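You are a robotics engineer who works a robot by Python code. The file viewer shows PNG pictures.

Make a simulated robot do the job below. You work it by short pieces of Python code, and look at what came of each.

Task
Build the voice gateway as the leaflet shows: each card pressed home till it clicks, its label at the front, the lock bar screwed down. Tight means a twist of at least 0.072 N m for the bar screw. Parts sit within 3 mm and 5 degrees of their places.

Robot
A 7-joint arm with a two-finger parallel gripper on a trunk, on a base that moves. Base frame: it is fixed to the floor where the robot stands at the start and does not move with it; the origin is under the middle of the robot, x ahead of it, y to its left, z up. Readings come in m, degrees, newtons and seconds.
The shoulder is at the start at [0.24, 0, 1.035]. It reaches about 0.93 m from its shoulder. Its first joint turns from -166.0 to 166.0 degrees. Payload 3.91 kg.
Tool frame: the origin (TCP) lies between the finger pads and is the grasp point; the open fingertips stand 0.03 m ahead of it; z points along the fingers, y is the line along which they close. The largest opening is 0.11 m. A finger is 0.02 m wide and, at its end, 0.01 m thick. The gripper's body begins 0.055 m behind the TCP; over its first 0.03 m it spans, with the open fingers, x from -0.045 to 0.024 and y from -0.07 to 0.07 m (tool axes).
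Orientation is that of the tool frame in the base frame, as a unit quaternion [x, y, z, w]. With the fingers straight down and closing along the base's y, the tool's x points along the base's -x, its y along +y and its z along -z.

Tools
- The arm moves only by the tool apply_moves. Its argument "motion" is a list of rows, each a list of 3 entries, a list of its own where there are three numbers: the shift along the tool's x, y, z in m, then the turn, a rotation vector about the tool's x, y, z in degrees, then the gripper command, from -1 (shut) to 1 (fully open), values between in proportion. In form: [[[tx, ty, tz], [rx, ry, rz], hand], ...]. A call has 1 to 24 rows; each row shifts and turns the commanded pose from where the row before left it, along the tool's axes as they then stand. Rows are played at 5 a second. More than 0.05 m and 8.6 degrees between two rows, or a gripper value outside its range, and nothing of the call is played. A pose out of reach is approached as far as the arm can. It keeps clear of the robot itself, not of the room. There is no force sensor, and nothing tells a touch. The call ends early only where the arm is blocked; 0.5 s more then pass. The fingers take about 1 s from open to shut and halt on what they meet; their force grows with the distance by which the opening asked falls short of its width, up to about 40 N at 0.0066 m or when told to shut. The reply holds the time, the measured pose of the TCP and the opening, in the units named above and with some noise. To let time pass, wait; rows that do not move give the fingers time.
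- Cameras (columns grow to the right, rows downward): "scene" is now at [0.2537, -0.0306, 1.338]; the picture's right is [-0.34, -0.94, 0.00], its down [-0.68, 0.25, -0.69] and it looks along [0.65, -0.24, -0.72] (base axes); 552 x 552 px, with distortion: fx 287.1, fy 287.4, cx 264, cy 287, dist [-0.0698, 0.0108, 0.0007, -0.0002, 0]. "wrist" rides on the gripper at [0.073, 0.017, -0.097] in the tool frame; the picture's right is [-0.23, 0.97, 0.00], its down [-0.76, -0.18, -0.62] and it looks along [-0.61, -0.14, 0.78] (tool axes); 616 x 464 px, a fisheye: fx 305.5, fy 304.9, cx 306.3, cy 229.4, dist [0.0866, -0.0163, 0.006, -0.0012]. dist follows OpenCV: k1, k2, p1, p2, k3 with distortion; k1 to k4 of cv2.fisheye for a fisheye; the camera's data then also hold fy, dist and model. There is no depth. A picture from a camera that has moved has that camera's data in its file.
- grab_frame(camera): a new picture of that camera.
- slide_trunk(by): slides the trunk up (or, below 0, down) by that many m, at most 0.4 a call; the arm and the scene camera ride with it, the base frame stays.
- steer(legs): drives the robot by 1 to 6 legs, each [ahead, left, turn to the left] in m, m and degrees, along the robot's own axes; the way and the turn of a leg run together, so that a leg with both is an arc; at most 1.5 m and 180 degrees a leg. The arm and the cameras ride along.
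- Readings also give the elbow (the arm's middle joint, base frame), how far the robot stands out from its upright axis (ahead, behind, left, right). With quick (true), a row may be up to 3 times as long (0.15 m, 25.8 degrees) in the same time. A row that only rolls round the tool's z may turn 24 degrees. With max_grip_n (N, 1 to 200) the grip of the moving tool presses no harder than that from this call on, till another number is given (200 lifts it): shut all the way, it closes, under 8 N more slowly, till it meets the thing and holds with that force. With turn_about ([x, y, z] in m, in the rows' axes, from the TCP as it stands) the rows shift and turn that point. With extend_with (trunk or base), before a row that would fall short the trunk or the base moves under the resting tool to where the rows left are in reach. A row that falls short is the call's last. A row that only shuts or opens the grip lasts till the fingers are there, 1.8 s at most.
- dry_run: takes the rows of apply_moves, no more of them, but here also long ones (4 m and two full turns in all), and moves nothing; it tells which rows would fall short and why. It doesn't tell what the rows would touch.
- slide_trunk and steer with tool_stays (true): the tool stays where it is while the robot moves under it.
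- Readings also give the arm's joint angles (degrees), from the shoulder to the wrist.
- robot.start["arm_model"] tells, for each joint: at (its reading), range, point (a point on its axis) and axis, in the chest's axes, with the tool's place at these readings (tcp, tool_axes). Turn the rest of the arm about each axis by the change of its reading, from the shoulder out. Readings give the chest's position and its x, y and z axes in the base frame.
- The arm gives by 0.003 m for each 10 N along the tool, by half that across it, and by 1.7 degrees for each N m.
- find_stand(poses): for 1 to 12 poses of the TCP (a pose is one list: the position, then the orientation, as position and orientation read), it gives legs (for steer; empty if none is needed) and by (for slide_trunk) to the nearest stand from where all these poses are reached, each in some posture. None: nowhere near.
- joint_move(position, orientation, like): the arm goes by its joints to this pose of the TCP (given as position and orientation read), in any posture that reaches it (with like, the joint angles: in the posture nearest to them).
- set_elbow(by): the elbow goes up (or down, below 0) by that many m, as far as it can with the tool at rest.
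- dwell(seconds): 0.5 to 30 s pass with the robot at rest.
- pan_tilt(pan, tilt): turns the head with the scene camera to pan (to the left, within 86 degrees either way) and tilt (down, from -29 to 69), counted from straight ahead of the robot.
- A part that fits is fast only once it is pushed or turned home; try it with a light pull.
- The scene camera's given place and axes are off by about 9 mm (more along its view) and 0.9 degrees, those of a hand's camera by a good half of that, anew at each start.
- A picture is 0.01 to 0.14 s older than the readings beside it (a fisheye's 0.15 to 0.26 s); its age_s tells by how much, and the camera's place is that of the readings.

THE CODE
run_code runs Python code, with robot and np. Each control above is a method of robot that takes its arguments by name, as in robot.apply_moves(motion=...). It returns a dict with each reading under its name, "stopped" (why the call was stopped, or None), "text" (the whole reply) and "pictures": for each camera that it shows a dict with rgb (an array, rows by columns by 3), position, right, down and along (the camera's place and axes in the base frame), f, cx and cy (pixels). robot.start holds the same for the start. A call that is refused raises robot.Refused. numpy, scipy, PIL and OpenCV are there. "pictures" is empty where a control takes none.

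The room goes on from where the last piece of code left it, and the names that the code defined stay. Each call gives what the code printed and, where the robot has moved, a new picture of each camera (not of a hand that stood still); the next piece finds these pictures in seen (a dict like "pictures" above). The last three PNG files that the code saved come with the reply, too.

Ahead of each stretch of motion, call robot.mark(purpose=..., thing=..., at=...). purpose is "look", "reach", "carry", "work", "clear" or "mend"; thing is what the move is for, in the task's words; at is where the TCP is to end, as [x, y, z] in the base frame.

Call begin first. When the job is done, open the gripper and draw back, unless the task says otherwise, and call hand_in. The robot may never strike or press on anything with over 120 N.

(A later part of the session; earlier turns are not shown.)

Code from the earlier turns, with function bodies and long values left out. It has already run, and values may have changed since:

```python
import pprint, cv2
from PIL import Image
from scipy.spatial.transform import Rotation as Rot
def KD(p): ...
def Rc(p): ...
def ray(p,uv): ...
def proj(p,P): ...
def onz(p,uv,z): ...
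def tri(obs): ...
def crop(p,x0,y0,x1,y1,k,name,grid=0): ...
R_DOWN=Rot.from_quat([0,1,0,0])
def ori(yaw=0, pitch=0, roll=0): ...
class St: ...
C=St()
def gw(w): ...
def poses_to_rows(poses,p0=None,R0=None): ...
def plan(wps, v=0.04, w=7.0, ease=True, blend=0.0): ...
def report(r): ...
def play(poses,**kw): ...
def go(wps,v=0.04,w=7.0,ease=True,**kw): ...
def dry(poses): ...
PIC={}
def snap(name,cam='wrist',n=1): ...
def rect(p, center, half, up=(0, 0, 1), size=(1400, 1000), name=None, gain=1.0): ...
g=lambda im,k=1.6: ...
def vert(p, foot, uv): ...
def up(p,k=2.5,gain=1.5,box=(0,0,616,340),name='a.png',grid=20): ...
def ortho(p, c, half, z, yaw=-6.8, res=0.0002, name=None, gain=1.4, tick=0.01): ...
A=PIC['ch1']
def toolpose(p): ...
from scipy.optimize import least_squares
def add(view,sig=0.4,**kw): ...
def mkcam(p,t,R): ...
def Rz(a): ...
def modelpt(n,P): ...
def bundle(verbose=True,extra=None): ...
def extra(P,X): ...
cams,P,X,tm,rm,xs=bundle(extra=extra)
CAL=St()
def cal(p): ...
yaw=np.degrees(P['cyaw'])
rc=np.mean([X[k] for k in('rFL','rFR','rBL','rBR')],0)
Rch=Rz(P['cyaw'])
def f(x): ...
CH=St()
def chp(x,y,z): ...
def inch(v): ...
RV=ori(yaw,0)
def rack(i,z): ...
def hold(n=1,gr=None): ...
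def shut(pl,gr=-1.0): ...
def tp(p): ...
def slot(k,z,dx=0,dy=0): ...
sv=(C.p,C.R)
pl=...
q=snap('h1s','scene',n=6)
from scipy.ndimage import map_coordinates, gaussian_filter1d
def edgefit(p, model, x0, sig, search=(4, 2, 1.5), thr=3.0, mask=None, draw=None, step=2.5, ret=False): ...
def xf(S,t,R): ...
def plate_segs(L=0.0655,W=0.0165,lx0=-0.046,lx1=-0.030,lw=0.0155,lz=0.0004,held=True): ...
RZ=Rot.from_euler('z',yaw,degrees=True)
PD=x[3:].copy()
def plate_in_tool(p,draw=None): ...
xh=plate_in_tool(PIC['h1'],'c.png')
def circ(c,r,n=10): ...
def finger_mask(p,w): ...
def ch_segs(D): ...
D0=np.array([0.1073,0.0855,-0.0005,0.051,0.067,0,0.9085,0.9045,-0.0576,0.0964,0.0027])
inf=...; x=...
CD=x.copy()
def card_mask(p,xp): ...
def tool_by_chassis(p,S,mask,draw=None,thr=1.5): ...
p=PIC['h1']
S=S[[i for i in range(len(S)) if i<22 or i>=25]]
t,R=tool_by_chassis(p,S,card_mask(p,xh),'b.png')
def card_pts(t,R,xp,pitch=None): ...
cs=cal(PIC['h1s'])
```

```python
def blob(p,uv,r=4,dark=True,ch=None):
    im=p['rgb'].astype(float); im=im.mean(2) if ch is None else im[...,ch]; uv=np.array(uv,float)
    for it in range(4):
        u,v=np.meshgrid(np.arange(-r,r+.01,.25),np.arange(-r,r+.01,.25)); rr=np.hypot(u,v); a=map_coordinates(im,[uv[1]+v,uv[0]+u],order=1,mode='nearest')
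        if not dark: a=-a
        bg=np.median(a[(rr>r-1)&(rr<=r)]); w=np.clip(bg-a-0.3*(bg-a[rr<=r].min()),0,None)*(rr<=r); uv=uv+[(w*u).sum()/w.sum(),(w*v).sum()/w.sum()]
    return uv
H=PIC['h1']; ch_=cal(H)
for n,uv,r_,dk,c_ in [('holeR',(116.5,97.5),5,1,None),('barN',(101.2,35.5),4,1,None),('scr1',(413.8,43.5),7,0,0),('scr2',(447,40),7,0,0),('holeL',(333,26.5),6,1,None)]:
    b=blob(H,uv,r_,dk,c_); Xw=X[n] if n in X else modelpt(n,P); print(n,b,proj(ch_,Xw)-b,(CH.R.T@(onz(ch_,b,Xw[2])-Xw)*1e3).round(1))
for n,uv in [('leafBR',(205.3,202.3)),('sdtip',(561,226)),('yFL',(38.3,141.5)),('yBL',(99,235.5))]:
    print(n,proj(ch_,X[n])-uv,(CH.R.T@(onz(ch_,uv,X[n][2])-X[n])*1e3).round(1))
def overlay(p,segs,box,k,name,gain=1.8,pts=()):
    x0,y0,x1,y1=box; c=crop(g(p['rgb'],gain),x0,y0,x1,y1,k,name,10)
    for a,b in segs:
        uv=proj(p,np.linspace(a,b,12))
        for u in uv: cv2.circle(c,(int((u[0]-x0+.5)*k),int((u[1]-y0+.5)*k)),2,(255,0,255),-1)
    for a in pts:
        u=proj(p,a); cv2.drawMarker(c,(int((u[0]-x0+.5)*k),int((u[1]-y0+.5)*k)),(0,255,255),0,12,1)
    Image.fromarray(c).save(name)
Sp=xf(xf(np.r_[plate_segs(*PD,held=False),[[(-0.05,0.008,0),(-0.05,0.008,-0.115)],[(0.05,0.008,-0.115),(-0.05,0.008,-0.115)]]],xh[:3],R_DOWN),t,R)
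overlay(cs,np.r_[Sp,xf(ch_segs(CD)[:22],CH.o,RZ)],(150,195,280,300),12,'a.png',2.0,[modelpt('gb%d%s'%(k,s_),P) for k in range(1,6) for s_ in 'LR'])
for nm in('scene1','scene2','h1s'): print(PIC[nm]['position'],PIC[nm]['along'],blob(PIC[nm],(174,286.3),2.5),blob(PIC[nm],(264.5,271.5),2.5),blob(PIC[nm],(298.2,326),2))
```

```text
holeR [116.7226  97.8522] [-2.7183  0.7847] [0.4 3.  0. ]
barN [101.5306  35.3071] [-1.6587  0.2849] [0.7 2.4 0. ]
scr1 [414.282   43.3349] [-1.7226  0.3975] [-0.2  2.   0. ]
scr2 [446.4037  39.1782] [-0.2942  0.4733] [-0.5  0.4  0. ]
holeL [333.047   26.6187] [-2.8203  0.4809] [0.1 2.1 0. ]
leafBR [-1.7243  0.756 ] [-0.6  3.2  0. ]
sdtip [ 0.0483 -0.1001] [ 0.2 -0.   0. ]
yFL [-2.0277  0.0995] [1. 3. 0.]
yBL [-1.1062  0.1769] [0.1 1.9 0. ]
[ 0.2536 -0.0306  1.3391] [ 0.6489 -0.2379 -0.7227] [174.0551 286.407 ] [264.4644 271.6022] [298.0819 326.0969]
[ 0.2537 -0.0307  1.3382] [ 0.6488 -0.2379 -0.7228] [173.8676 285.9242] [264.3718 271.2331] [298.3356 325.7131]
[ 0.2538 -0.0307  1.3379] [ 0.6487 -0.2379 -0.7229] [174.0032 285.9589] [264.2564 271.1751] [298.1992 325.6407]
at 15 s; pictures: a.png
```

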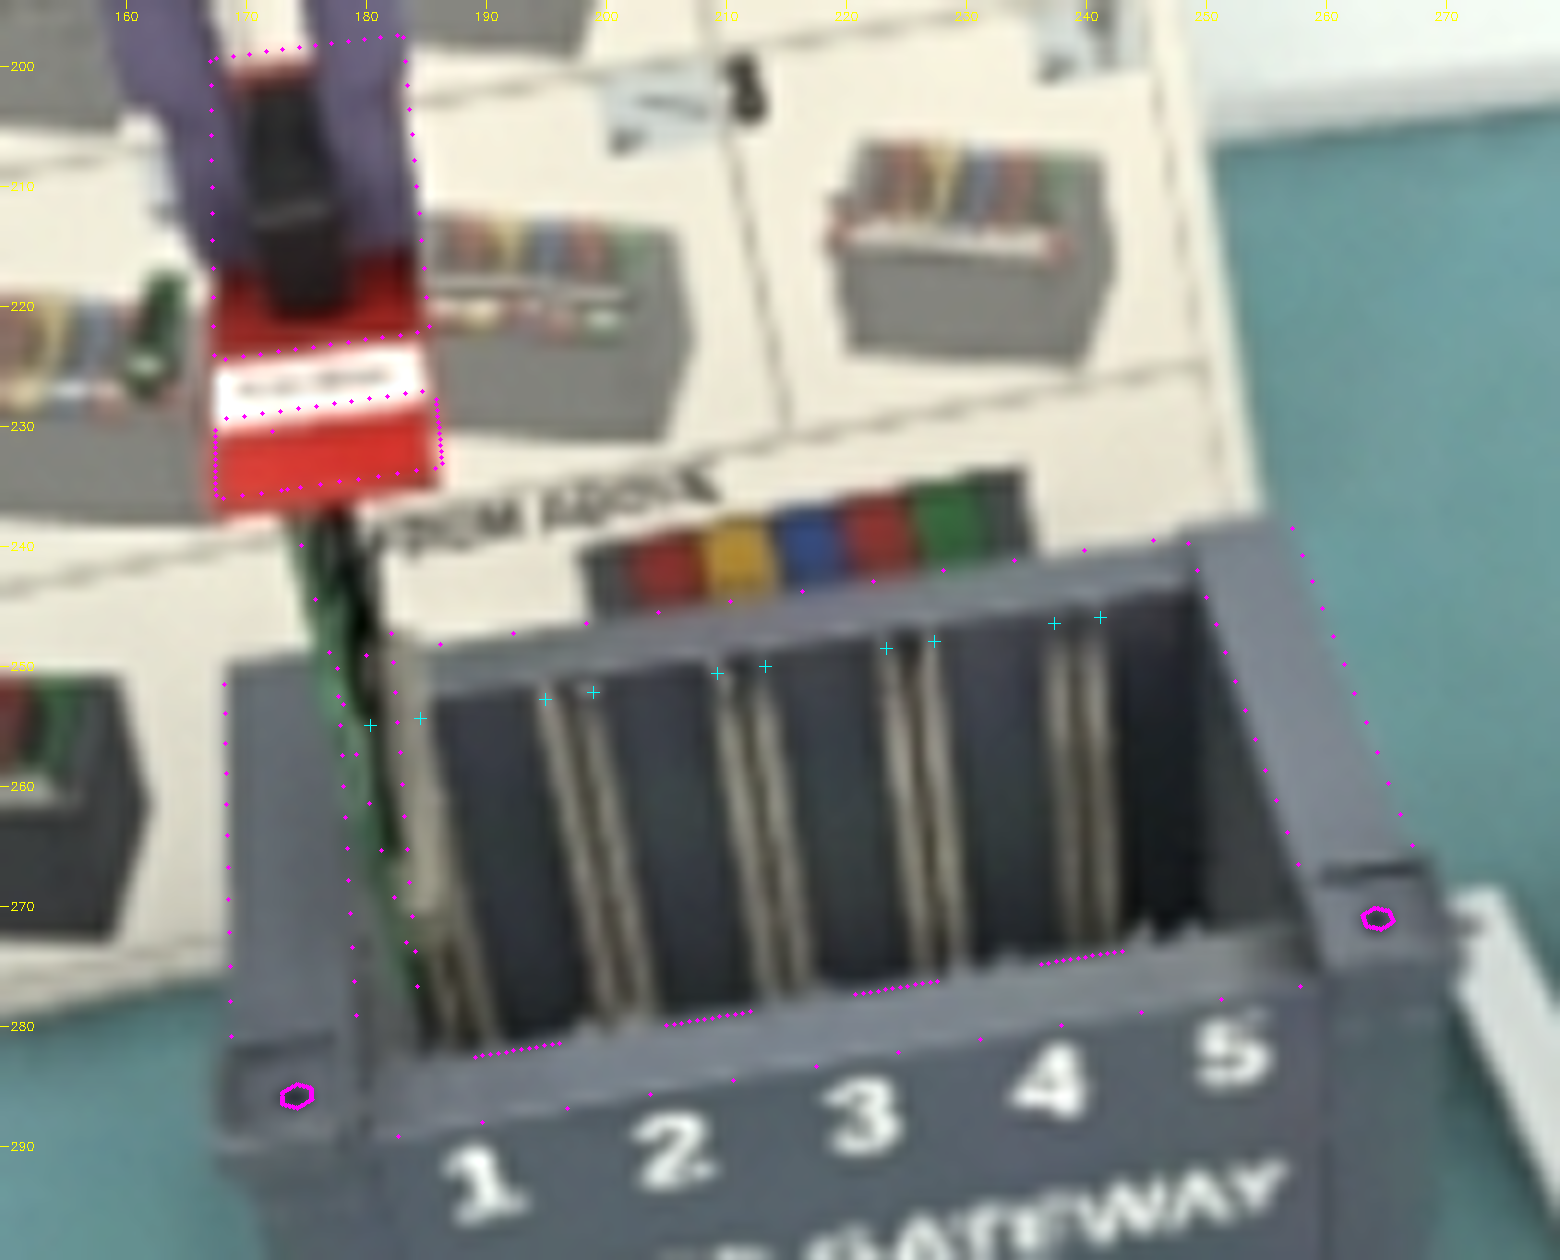

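```python
def mv(d,rot=(0,0,0),g_=None): return (C.p+CH.R@np.array(d,float)*1e-3,Rot.from_rotvec(CH.R@np.array(rot,float),degrees=True)*C.R,g_)
def card_pts(t,R,xp,pitch=None):
    rv=xp[3:].copy(); rv[0]=0
    if pitch is not None: rv[1]=np.radians(pitch)
    Q=xf([(0,0,0),(-0.05,0.009,-0.115),(0.05,0.009,-0.115)],xp[:3],Rot.from_rotvec(rv)*R_DOWN); return np.array([inch(v) for v in xf(Q,t,R)])*1e3
robot.mark(purpose='carry',thing='first red card',at=mv((1.8,1.9,-15))[0].tolist())
r=go([mv((1.8,1.9,-15),(0,-0.1,-0.1))],v=0.008)
p=snap('h2',n=4); tp(p); x2=plate_in_tool(p)
t,R=tool_by_chassis(p,S,card_mask(p,xh),'b.png')
print('tool',inch(t)*1e3,CH.R.T@(R*RV.inv()).as_rotvec(degrees=True)); print(card_pts(t,R,xh,0.27))
q=snap('h2s','scene',n=6); cs=cal(q)
Sp=xf(xf(np.r_[plate_segs(*PD,held=False),[[(-0.05,0.009,0),(-0.05,0.009,-0.115)]]],xh[:3],R_DOWN),t,R)
overlay(cs,np.r_[Sp,xf(ch_segs(CD)[:22],CH.o,RZ)],(155,200,225,300),14,'a.png',2.0,[modelpt('g%s%d%s'%(f_,k,s_),P) for k in range(1,6) for s_ in 'LR' for f_ in 'fb'])
```

```text
t 15.7 pos [0.761, -0.0495, 1.0565] err mm [ 0.7 -2.  -0.5] rot [ 0.12 -0.02  0.29] w 0.0133 stop None
  q [-41.1, 108.0, 74.7, 87.3, 72.2, 105.4, 135.7] elbow [0.5174, 0.1998, 1.1566] chest [0.1397, 0.0003, 1.0353]
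tool in chassis frame mm [   1.95   68.23 1054.22] rot [-0.02 -0.01  0.05] cmd [   1.8   69.5 1057. ]
plate in tool mm [ 1.56  0.22 32.93] deg [-0.01  0.25  0.09] sd [0.4  0.07 0.06] 158 0.08 [0.01, -0.05, 0.05, 0.03, -0.07, -0.04, 0.05, -0.08]
shift mm [-0.16 -2.09  2.11] deg [ 0.08 -0.12 -0.01] sd [0.21 0.16 0.13] [0.05 0.07 0.04] 269 0.13 [-0.02, -0.06, None, 0.04, 0.05, 0.04, -0.28, -0.16, None, None]
tool [   2.0395   66.1374 1056.3314] [ 0.0701 -0.1213  0.037 ]
[[   0.5585   66.3052 1023.6492]
 [ -49.7238   75.5351  908.7906]
 [  50.2757   75.3574  908.5308]]
at 16 s; pictures: scene, wrist, b.png, a.png
```

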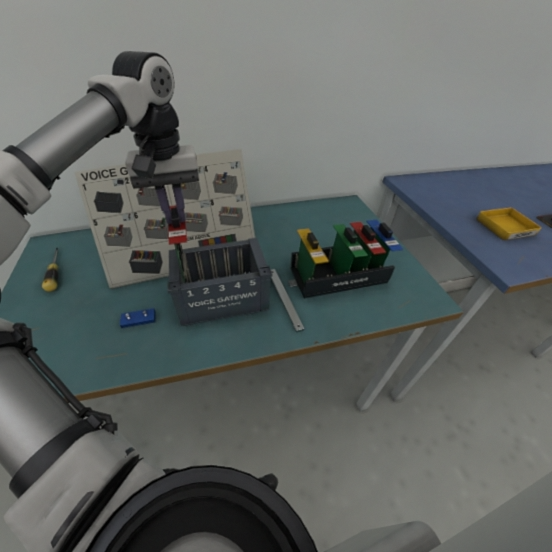

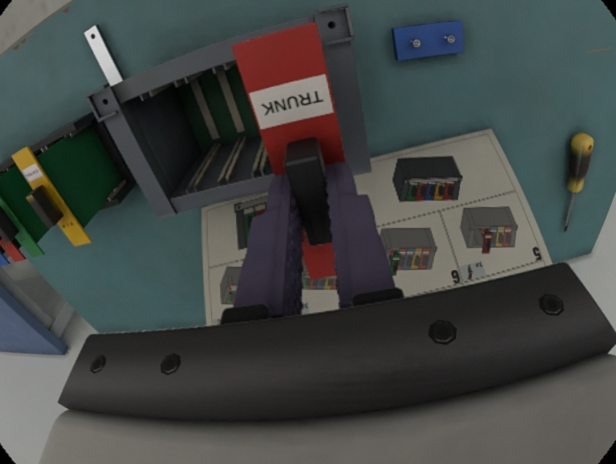

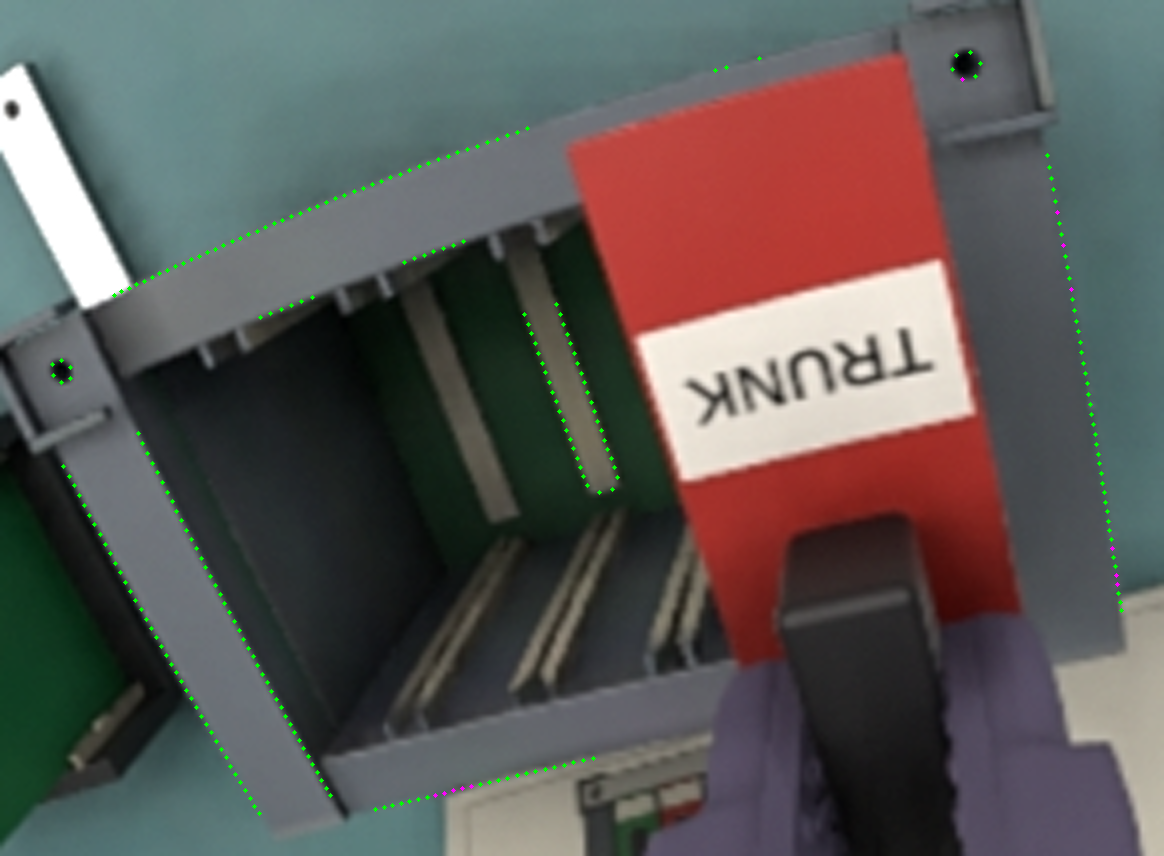

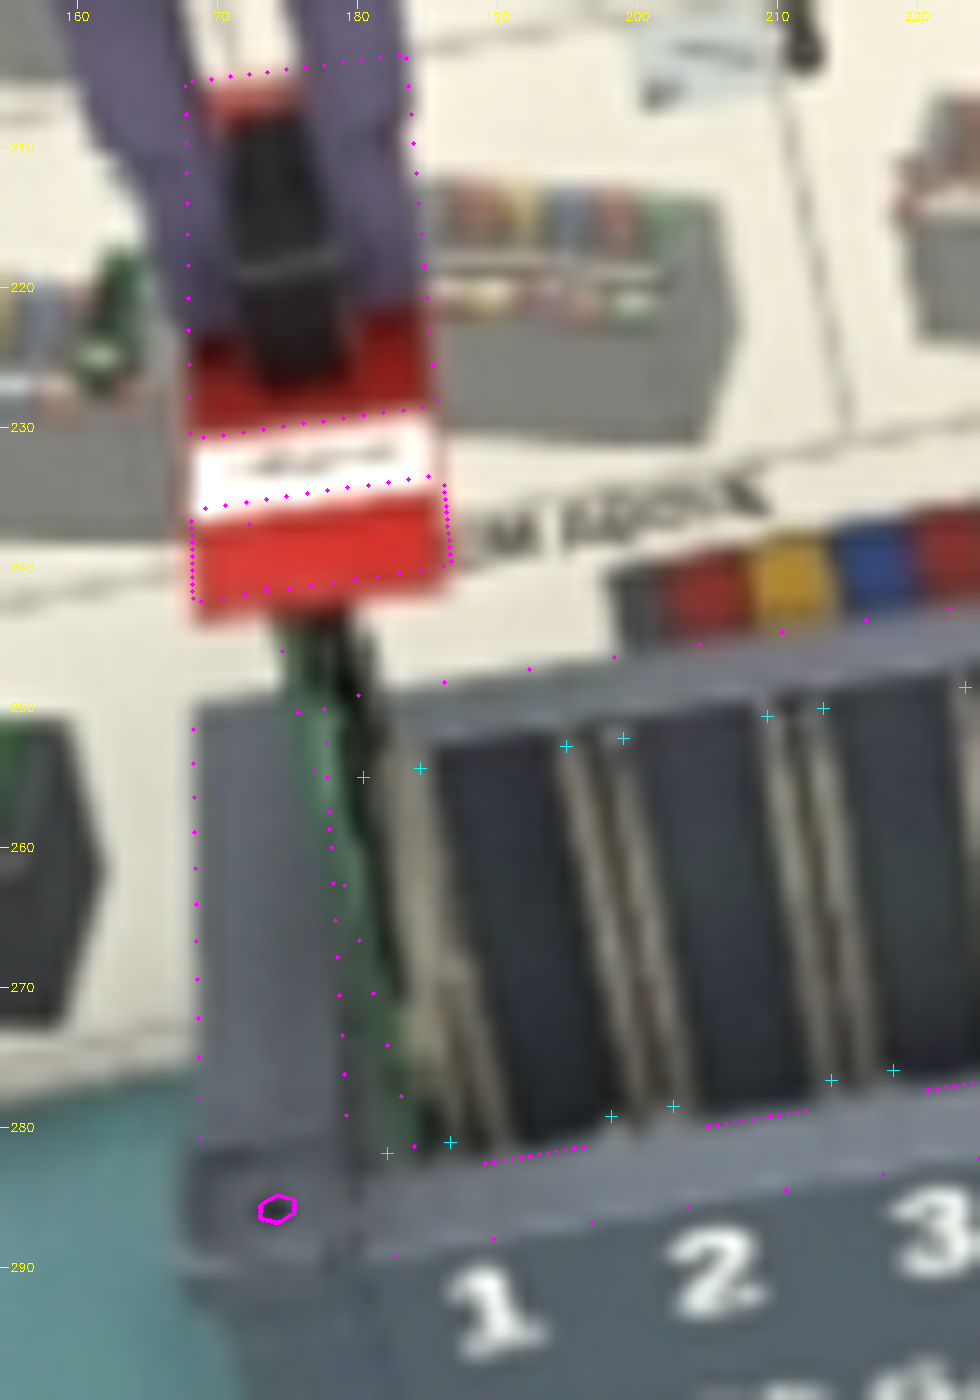

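```python
robot.mark(purpose='carry',thing='first red card',at=mv((0,-0.4,-16))[0].tolist())
r=go([mv((0,-0.4,-16))],v=0.004)
def check(name,xp=None,S_=None,draw='b.png'):
    p=snap(name,n=4); x2=plate_in_tool(p)
    t,R=tool_by_chassis(p,S if S_ is None else S_,card_mask(p,x2),draw)
    print('tool vis',(inch(t)*1e3).round(2),(CH.R.T@(R*RV.inv()).as_rotvec(degrees=True)).round(2),'cmd',(inch(C.p)*1e3).round(2)); print(card_pts(t,R,x2).round(2)); return p,t,R,x2
p,t,R,x2=check('h3')
```

```text
t 17.1 pos [0.7603, -0.0493, 1.0401] err mm [ 0.1 -1.4 -0.9] rot [ 0.12 -0.02  0.29] w 0.0133 stop None
  q [-41.6, 106.7, 75.5, 89.1, 73.0, 104.1, 135.0] elbow [0.5175, 0.2022, 1.1469] chest [0.1398, 0.0003, 1.0353]
plate in tool mm [ 1.6   0.28 31.1 ] deg [ 0.68 -2.33 -0.  ] sd [0.55 0.1  0.07] 157 0.17 [0.01, -0.21, 0.33, -0.19, 0.53, 0.1, -0.06, -0.24]
shift mm [ 0.33 -1.27  0.33] deg [ 0.02 -0.14  0.13] sd [0.19 0.14 0.12] [0.05 0.07 0.04] 277 0.12 [0.02, -0.05, None, -0.0, 0.08, 0.06, -0.44, -0.28, -0.26, None]
tool vis [   1.17   66.49 1040.6 ] [ 0.06 -0.2   0.14] cmd [   1.8   69.1 1041. ]
[[  -0.32   66.8  1009.5 ]
 [ -45.21   75.81  892.41]
 [  54.69   76.05  896.83]]
at 17 s; pictures: scene, wrist, b.png
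```

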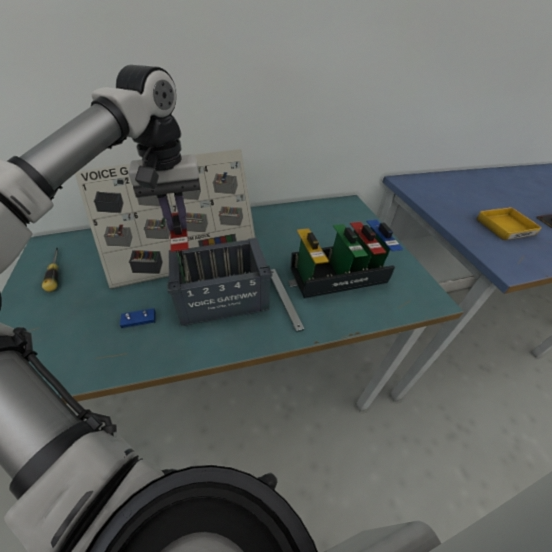

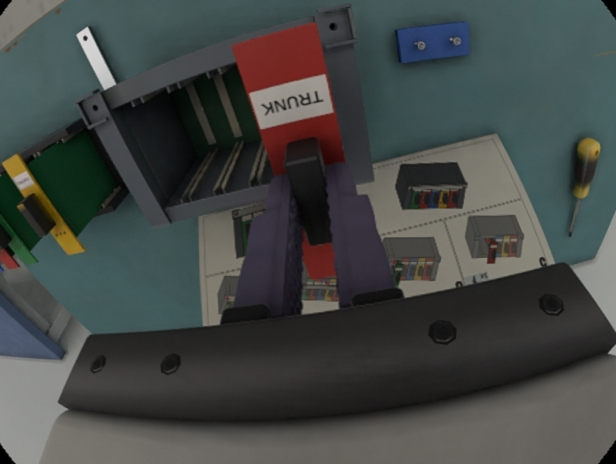

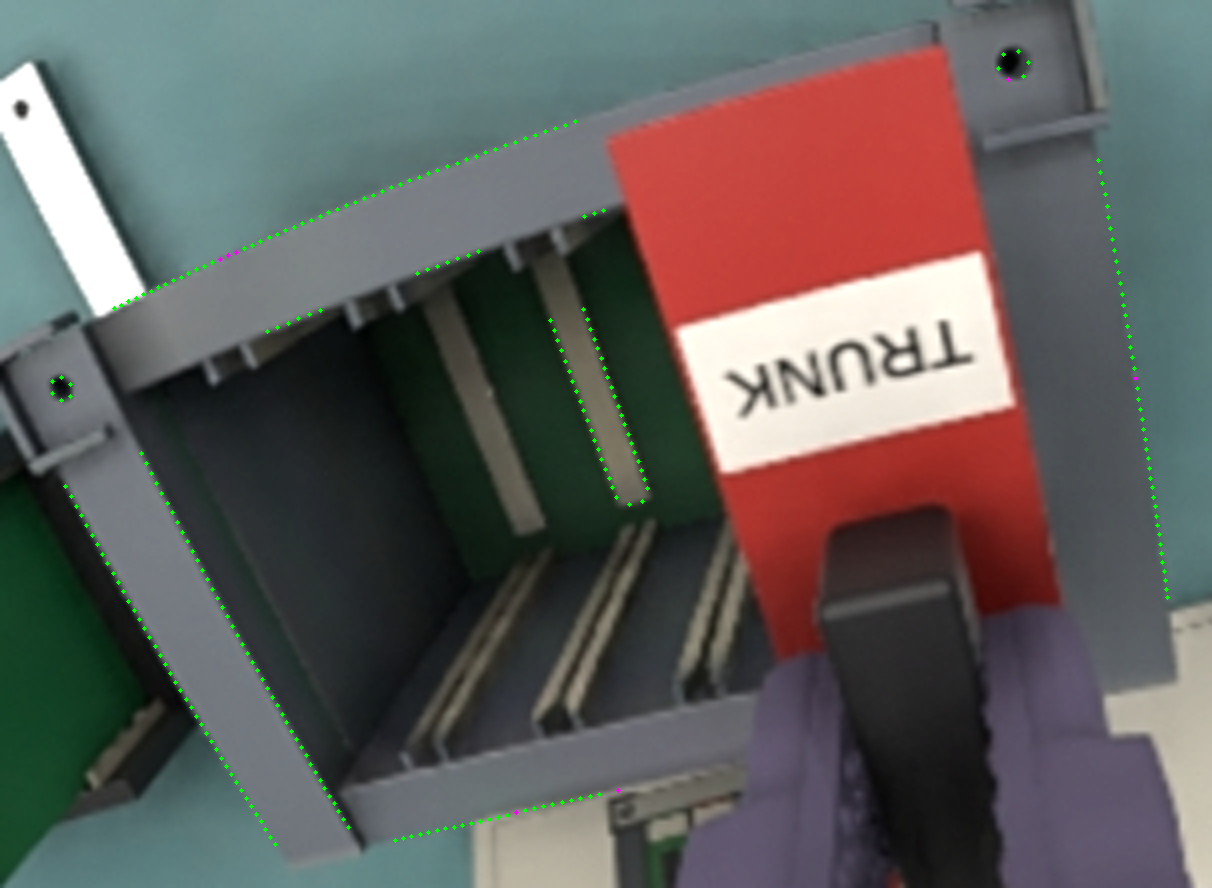

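```python
def cmp(a,b,box=(225,10,365,295),k=5,name='a.png'):
    x0,y0,x1,y1=box; A_=a['rgb'][y0:y1,x0:x1].astype(float);B_=b['rgb'][y0:y1,x0:x1].astype(float); B_*=A_.mean()/B_.mean()
    im=np.hstack([g(A_,1.6),g(B_,1.6),g(128+3*(A_-B_),1)]); Image.fromarray(cv2.resize(im,None,fx=k*.75,fy=k*.75,interpolation=cv2.INTER_CUBIC)).save(name)
cmp(PIC['h2'],PIC['h3'])
```

```text
at 17 s; pictures: a.png
```

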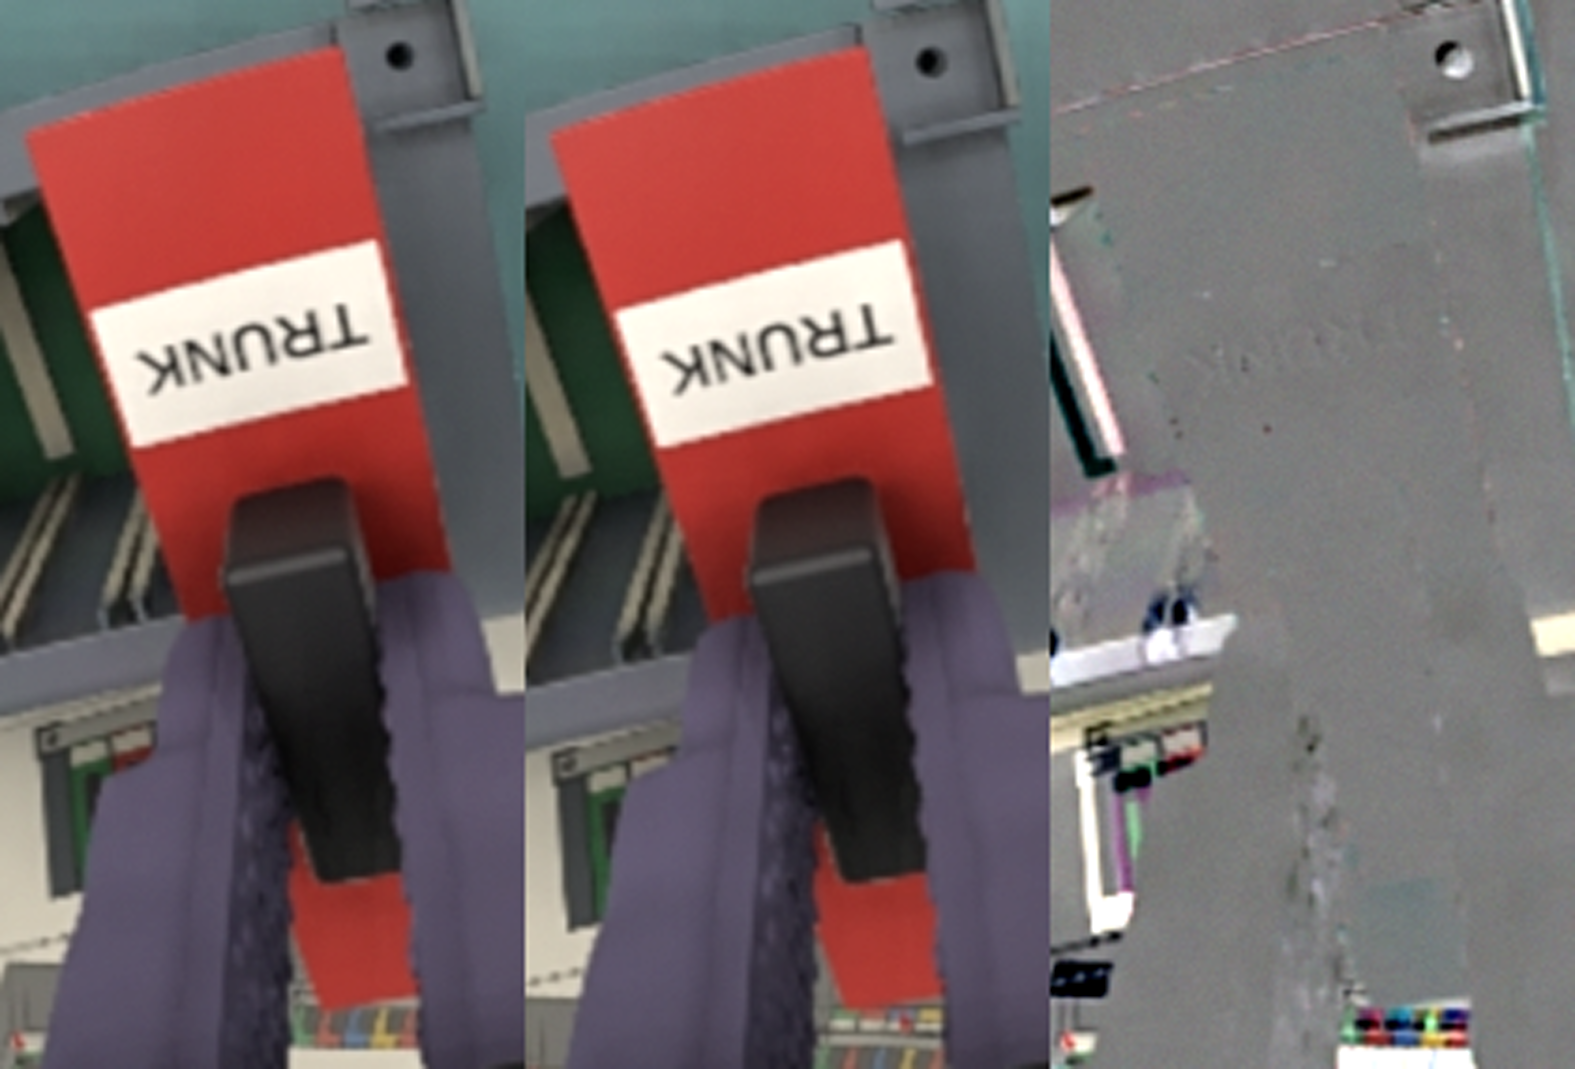

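```python
def card_segs(hx=0.0207,hz=0.0205):
    S_=plate_segs(*PD)[:-1]
    return np.r_[S_,[[(hx,-0.0045,hz),(hx,0.003,hz)]]]
ct=mkcam(PIC['h2'],CAL.tm,CAL.rm); xr=np.array([0.00158,0.0003,0.03288,0,np.radians(0.28),np.radians(0.1)])
x,inf=edgefit(ct,lambda x: xf(card_segs(x[0])[-1:],xr[:3],Rot.from_rotvec(xr[3:])*R_DOWN),[0.0207],[.003]); print(x,inf); HX=x[0]
def plate_in_tool(p,draw=None,x0=None):
    ct=mkcam(p,CAL.tm,CAL.rm); S_=card_segs(HX)
    x,inf=edgefit(ct,lambda x: xf(S_,x[:3],Rot.from_rotvec(x[3:])*R_DOWN),[0.001,0,0.032,0,0,0] if x0 is None else x0,[.005,.005,.005,.01,.05,.05],search=(6,3,1.5),draw=draw,step=1.5)
    print('plate in tool mm',(x[:3]*1e3).round(2),'deg',np.degrees(x[3:]).round(2),'sd',np.degrees(inf['sd'][3:]).round(2),inf['n'],inf['med'],inf['seg']); return x
for n_ in('g1','h1','h2','h3'): plate_in_tool(PIC[n_])
def path(*legs):
    # legs: (waypoints, speed); joined into one run of rows
    sv=(C.p,C.R,C.g); pl=[]
    for wps,v,*e in legs:
        pl+=plan(wps,v=v,ease=bool(e and e[0])); C.p,C.R,C.g=pl[-1]
    C.p,C.R,C.g=sv; return pl
robot.mark(purpose='work',thing='press the first red card home',at=mv((0,0,-105))[0].tolist())
r=play(path(([mv((0,0,-90))],0.015),([mv((0,0,-105))],0.005)))
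p,t,R,x2=check('h4')
```

```text
[0.0211] {'n': 6, 'med': 0.13, 'seg': [-0.05], 'sd': array([0.0001])}
plate in tool mm [ 1.61  0.48 32.77] deg [-0.3   0.18  0.1 ] sd [0.3  0.14 0.05] 262 0.11 [0.04, -0.07, 0.06, 0.09, -0.14, -0.09, 0.22, 0.04]
plate in tool mm [ 1.55  0.15 32.92] deg [-0.47  0.15  0.11] sd [0.33 0.14 0.05] 262 0.09 [0.07, -0.09, 0.03, 0.07, 0.06, -0.0, -0.16, -0.07]
plate in tool mm [ 1.56  0.23 32.93] deg [-0.15  0.29  0.08] sd [0.29 0.13 0.04] 260 0.08 [0.01, -0.06, 0.04, 0.03, -0.03, -0.02, 0.05, -0.06]
plate in tool mm [ 1.56  0.22 32.88] deg [-0.15  0.19  0.06] sd [0.29 0.13 0.04] 261 0.08 [0.02, -0.07, 0.03, 0.06, -0.04, -0.03, 0.02, -0.02]
t 19.3 pos [0.7602, -0.0502, 0.9407] err mm [-0.  -2.3  4.7] rot [ 0.22 -0.26  0.29] w 0.0132 stop None
  q [-43.4, 99.4, 82.3, 96.1, 80.1, 96.5, 132.9] elbow [0.5198, 0.2185, 1.0996] chest [0.1394, -0.0007, 1.0345]
plate in tool mm [ 1.52  0.18 32.87] deg [-0.19 -0.11  0.04] sd [0.29 0.14 0.04] 262 0.1 [0.03, -0.09, -0.0, 0.09, -0.1, -0.05, 0.07, 0.04]
shift mm [-0.94 -2.06  2.66] deg [ 0.06 -0.13 -0.07] sd [0.04 0.05 0.07] [0.03 0.03 0.02] 483 0.17 [-0.23, -0.0, 0.21, -0.03, -0.01, 0.12, -0.6, -0.68, -0.64, None]
tool vis [  1.39  66.25 942.9 ] [ 0.33 -0.45  0.09] cmd [  1.8  69.1 936. ]
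[[  0.13  66.62 910.02]
 [-48.75  76.25 794.59]
 [ 51.25  76.33 795.57]]
at 19 s; pictures: scene, wrist, b.png
```

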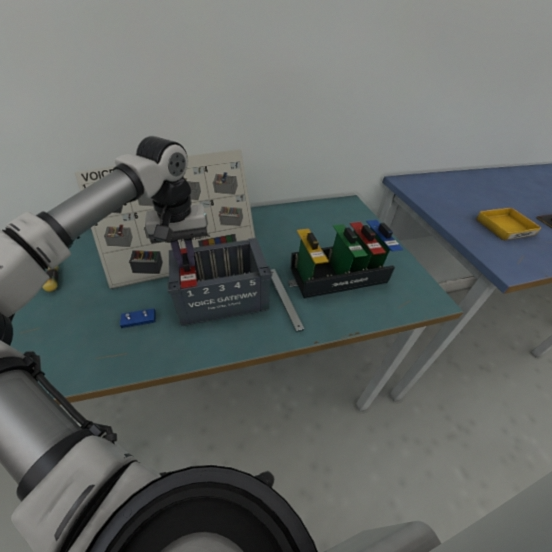

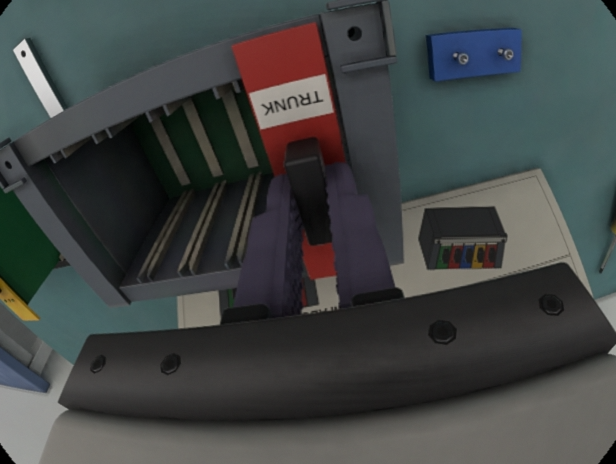

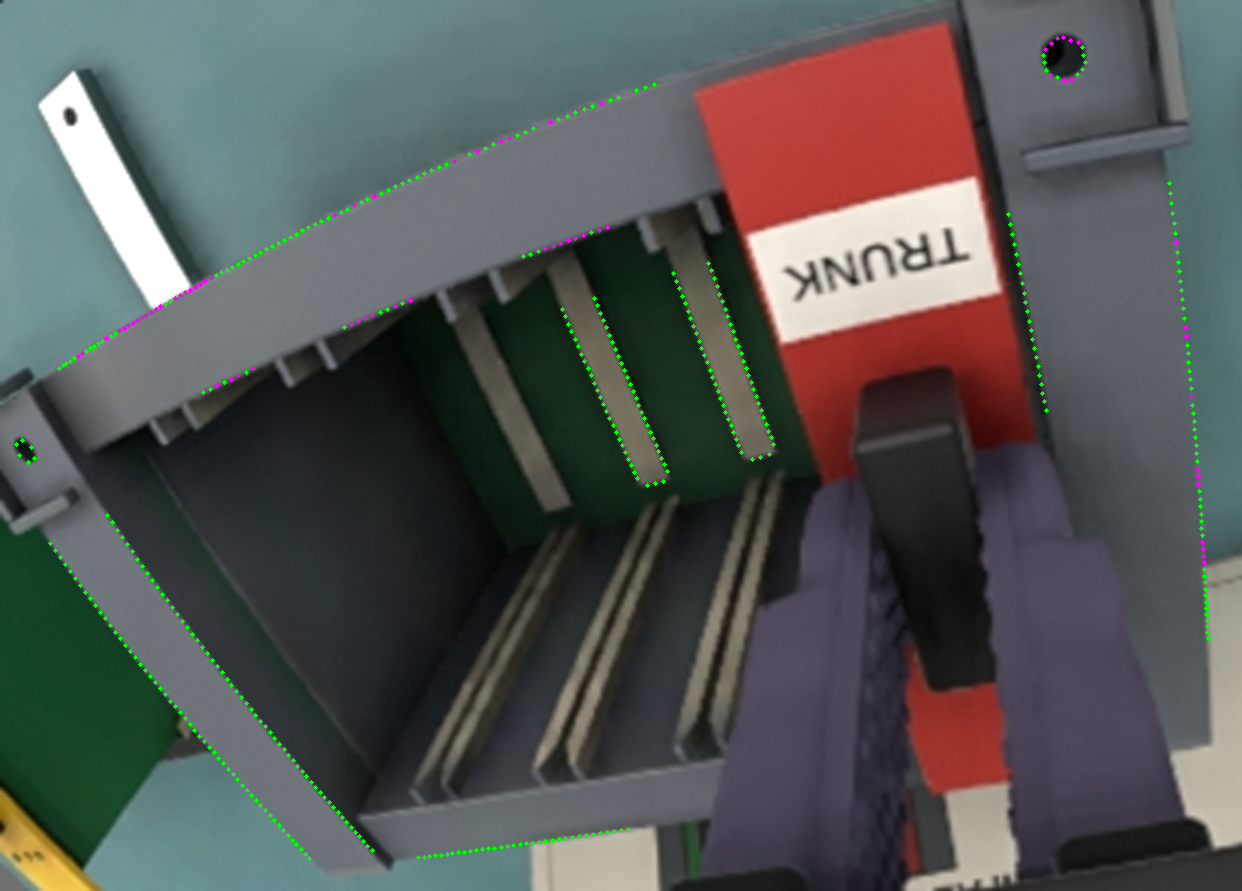

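```python
r=go([mv((0,0,-6))],v=0.003)
p,t,R,x2=check('h5'); cmp(PIC['h4'],PIC['h5'],(200,0,420,300),4)
```

```text
t 19.9 pos [0.7602, -0.0501, 0.9407] err mm [-0.  -2.2 10.7] rot [ 0.11 -0.25  0.29] w 0.0132 stop None
  q [-43.4, 99.3, 82.3, 96.0, 80.2, 96.5, 132.9] elbow [0.5209, 0.218, 1.0956] chest [0.1386, 0.0003, 1.0355]
plate in tool mm [ 1.52  0.14 32.87] deg [-0.43 -0.16  0.03] sd [0.3  0.14 0.04] 262 0.1 [0.07, -0.09, -0.0, 0.09, -0.06, -0.1, 0.06, 0.03]
shift mm [-0.75 -2.02  1.6 ] deg [ 0.03 -0.09 -0.08] sd [0.04 0.05 0.07] [0.03 0.03 0.02] 492 0.18 [-0.23, 0.0, 0.28, -0.03, -0.04, 0.46, -0.67, -0.75, -0.87, None]
tool vis [  1.48  66.43 941.78] [ 0.23 -0.42  0.12] cmd [  1.8  69.1 930. ]
[[  0.21  66.7  908.9 ]
 [-48.63  76.1  793.43]
 [ 51.37  76.24 794.45]]
at 20 s; pictures: scene, wrist, b.png, a.png
```

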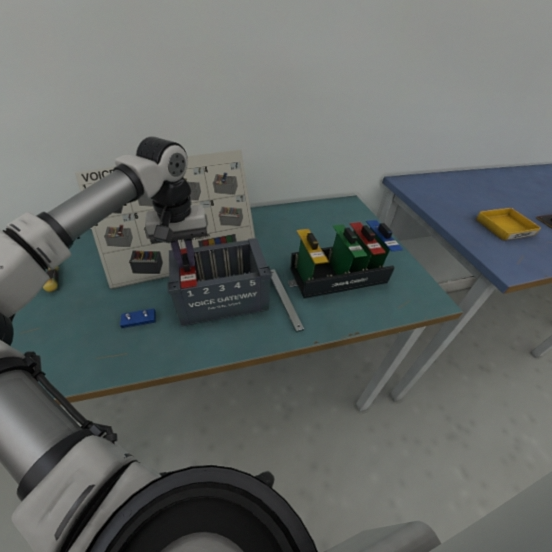

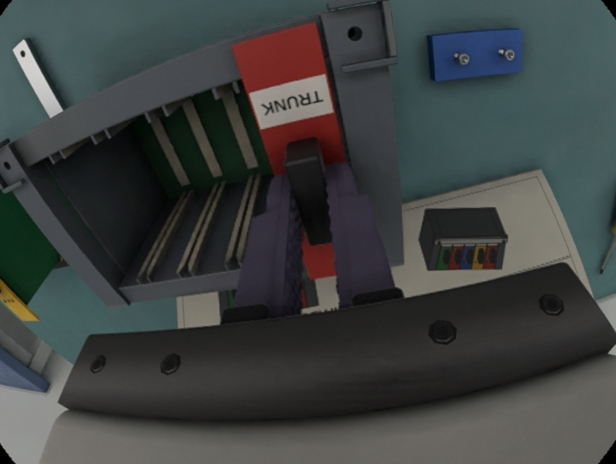

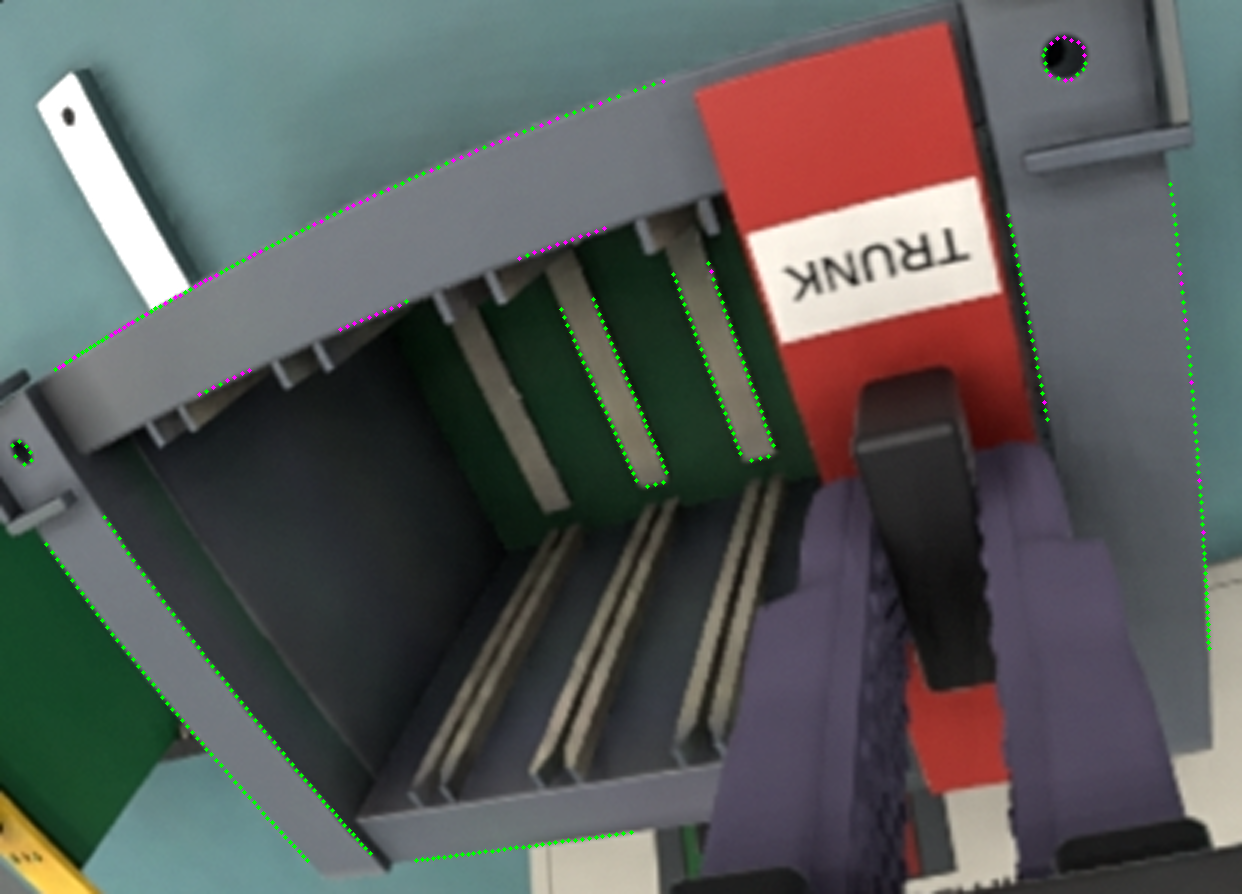

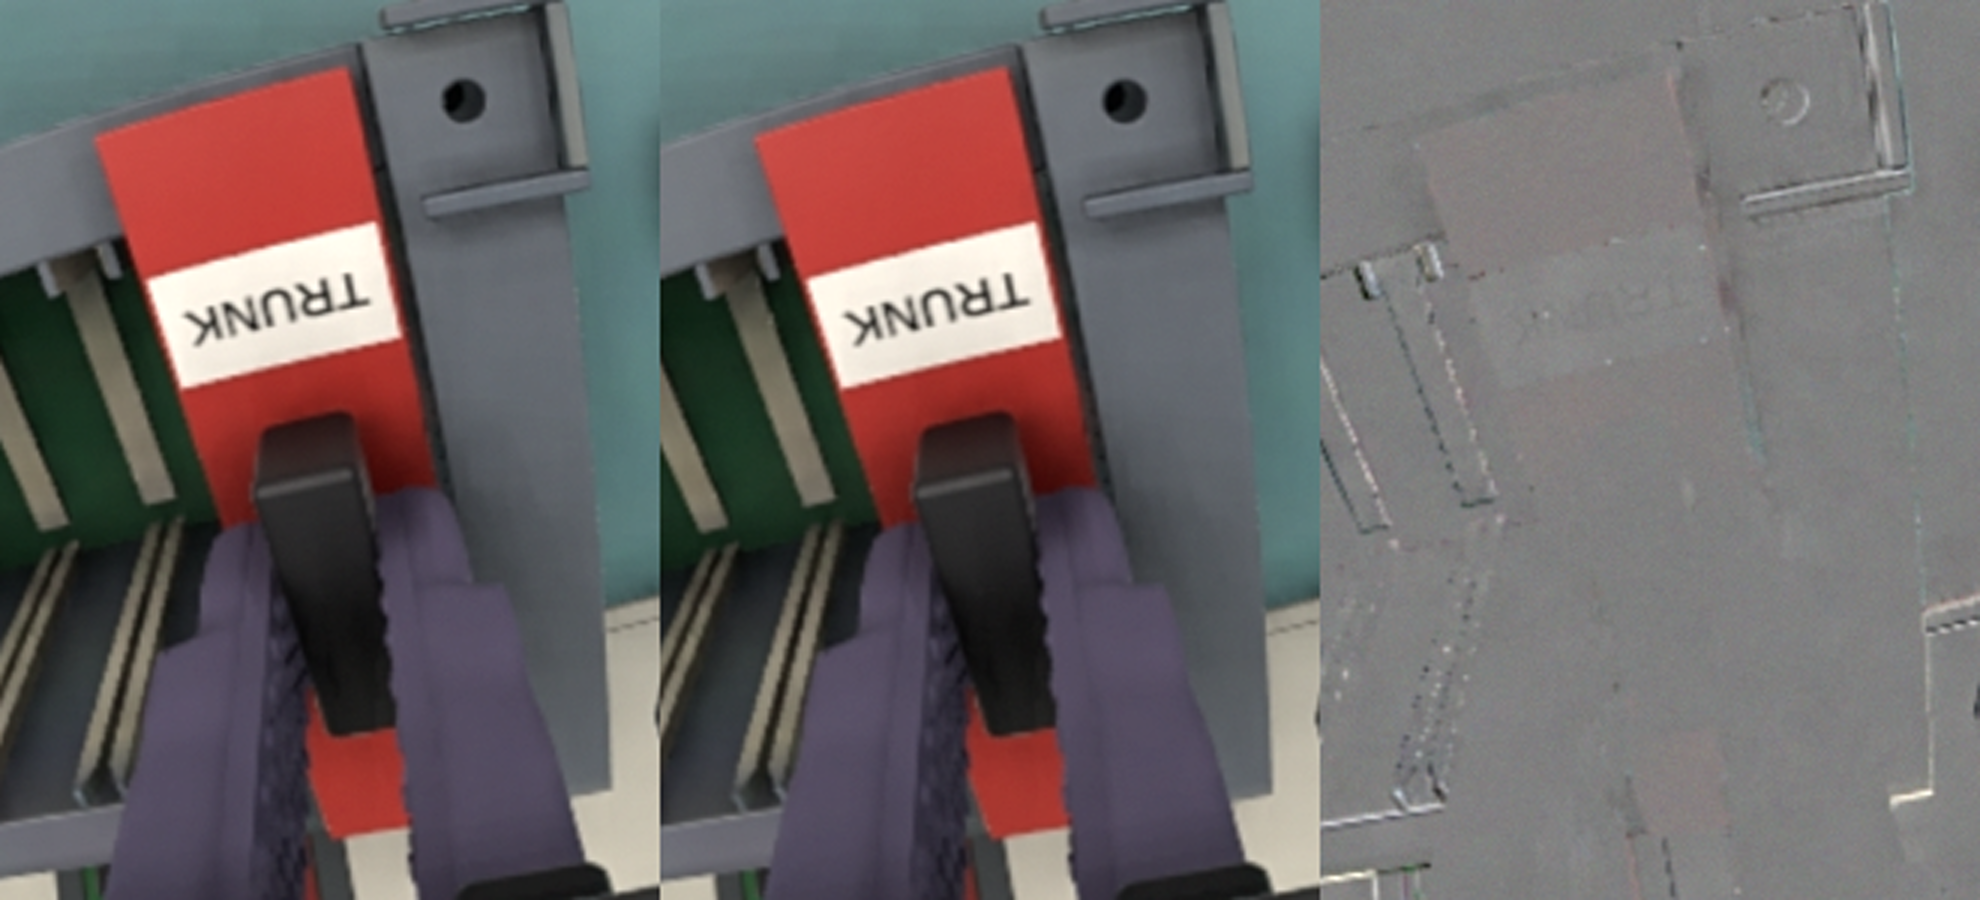

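```python
r=go([mv((0,0,-4))],v=0.002)
p,t,R,x2=check('h6',draw=None); cmp(PIC['h5'],PIC['h6'],(100,0,420,300),3)
```

```text
t 20.5 pos [0.7602, -0.05, 0.9406] err mm [-0.  -2.1 14.6] rot [-0.02 -0.36  0.29] w 0.0132 stop None
  q [-43.3, 99.2, 82.4, 95.9, 80.2, 96.4, 133.0] elbow [0.5209, 0.218, 1.0956] chest [0.1381, 0.0004, 1.0355]
plate in tool mm [ 1.51  0.15 32.86] deg [-0.42 -0.21  0.01] sd [0.3  0.14 0.04] 262 0.11 [0.06, -0.1, -0.0, 0.09, -0.12, -0.13, 0.11, 0.05]
shift mm [-0.76 -2.07  1.59] deg [ 0.   -0.07 -0.07] sd [0.04 0.04 0.07] [0.03 0.03 0.02] 485 0.16 [-0.15, 0.01, 0.19, -0.02, -0.02, 0.27, -0.59, -0.7, -0.84, None]
tool vis [  1.44  66.47 941.73] [ 0.21 -0.45  0.12] cmd [  1.8  69.1 926. ]
[[  0.18  66.73 908.86]
 [-48.51  76.06 793.33]
 [ 51.48  76.25 794.48]]
at 21 s; pictures: scene, wrist
```

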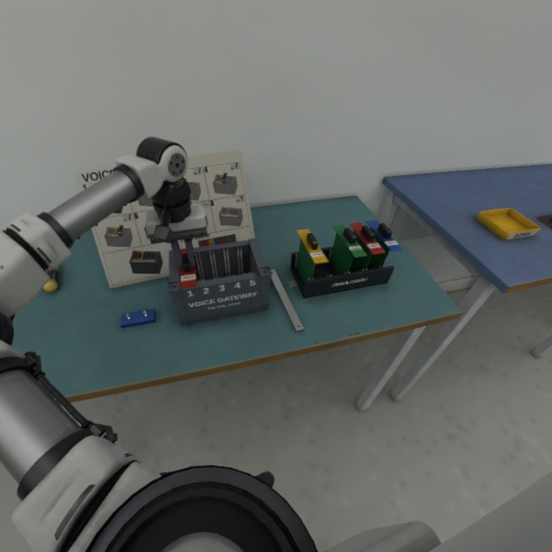

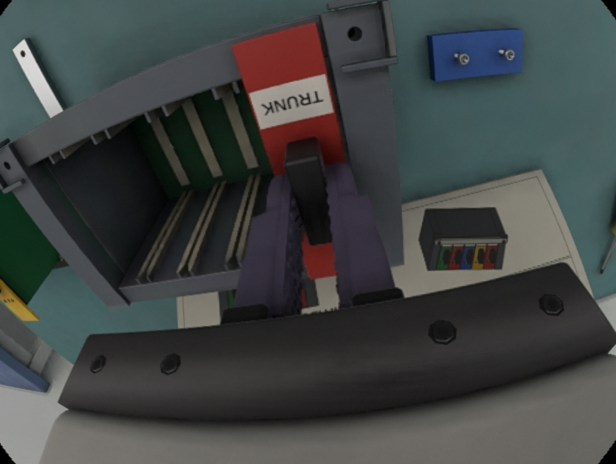

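```python
robot.mark(purpose='work',thing='light pull on the first red card',at=mv((0,0,19))[0].tolist())
r=go([mv((0,0,19))],v=0.007)
p,t,R,x2=check('h7',draw=None)
```

```text
t 21.5 pos [0.7603, -0.0498, 0.9406] err mm [ 0.1 -1.9 -4.4] rot [-0.02 -0.36  0.29] w 0.0132 stop None
  q [-43.6, 99.5, 82.1, 96.3, 80.0, 96.5, 132.8] elbow [0.5241, 0.2161, 1.1002] chest [0.1403, 0.0003, 1.0329]
plate in tool mm [ 1.53  0.12 32.81] deg [-0.39 -0.11  0.01] sd [0.3  0.14 0.04] 262 0.1 [0.08, -0.11, 0.01, 0.09, -0.06, -0.05, 0.03, 0.02]
shift mm [-0.91 -2.15  1.46] deg [-0.27  0.05 -0.19] sd [0.04 0.18 0.13] [0.07 0.04 0.02] 420 0.18 [-1.46, -0.11, None, 0.15, -0.1, 0.1, -1.15, -1.61, -1.92, None]
tool vis [  2.43  67.65 941.08] [-0.21 -0.25 -0.21] cmd [  1.8  69.1 945. ]
[[  1.04  67.65 908.26]
 [-48.2   76.4  792.92]
 [ 51.8   76.03 793.55]]
at 22 s; pictures: scene, wrist
```

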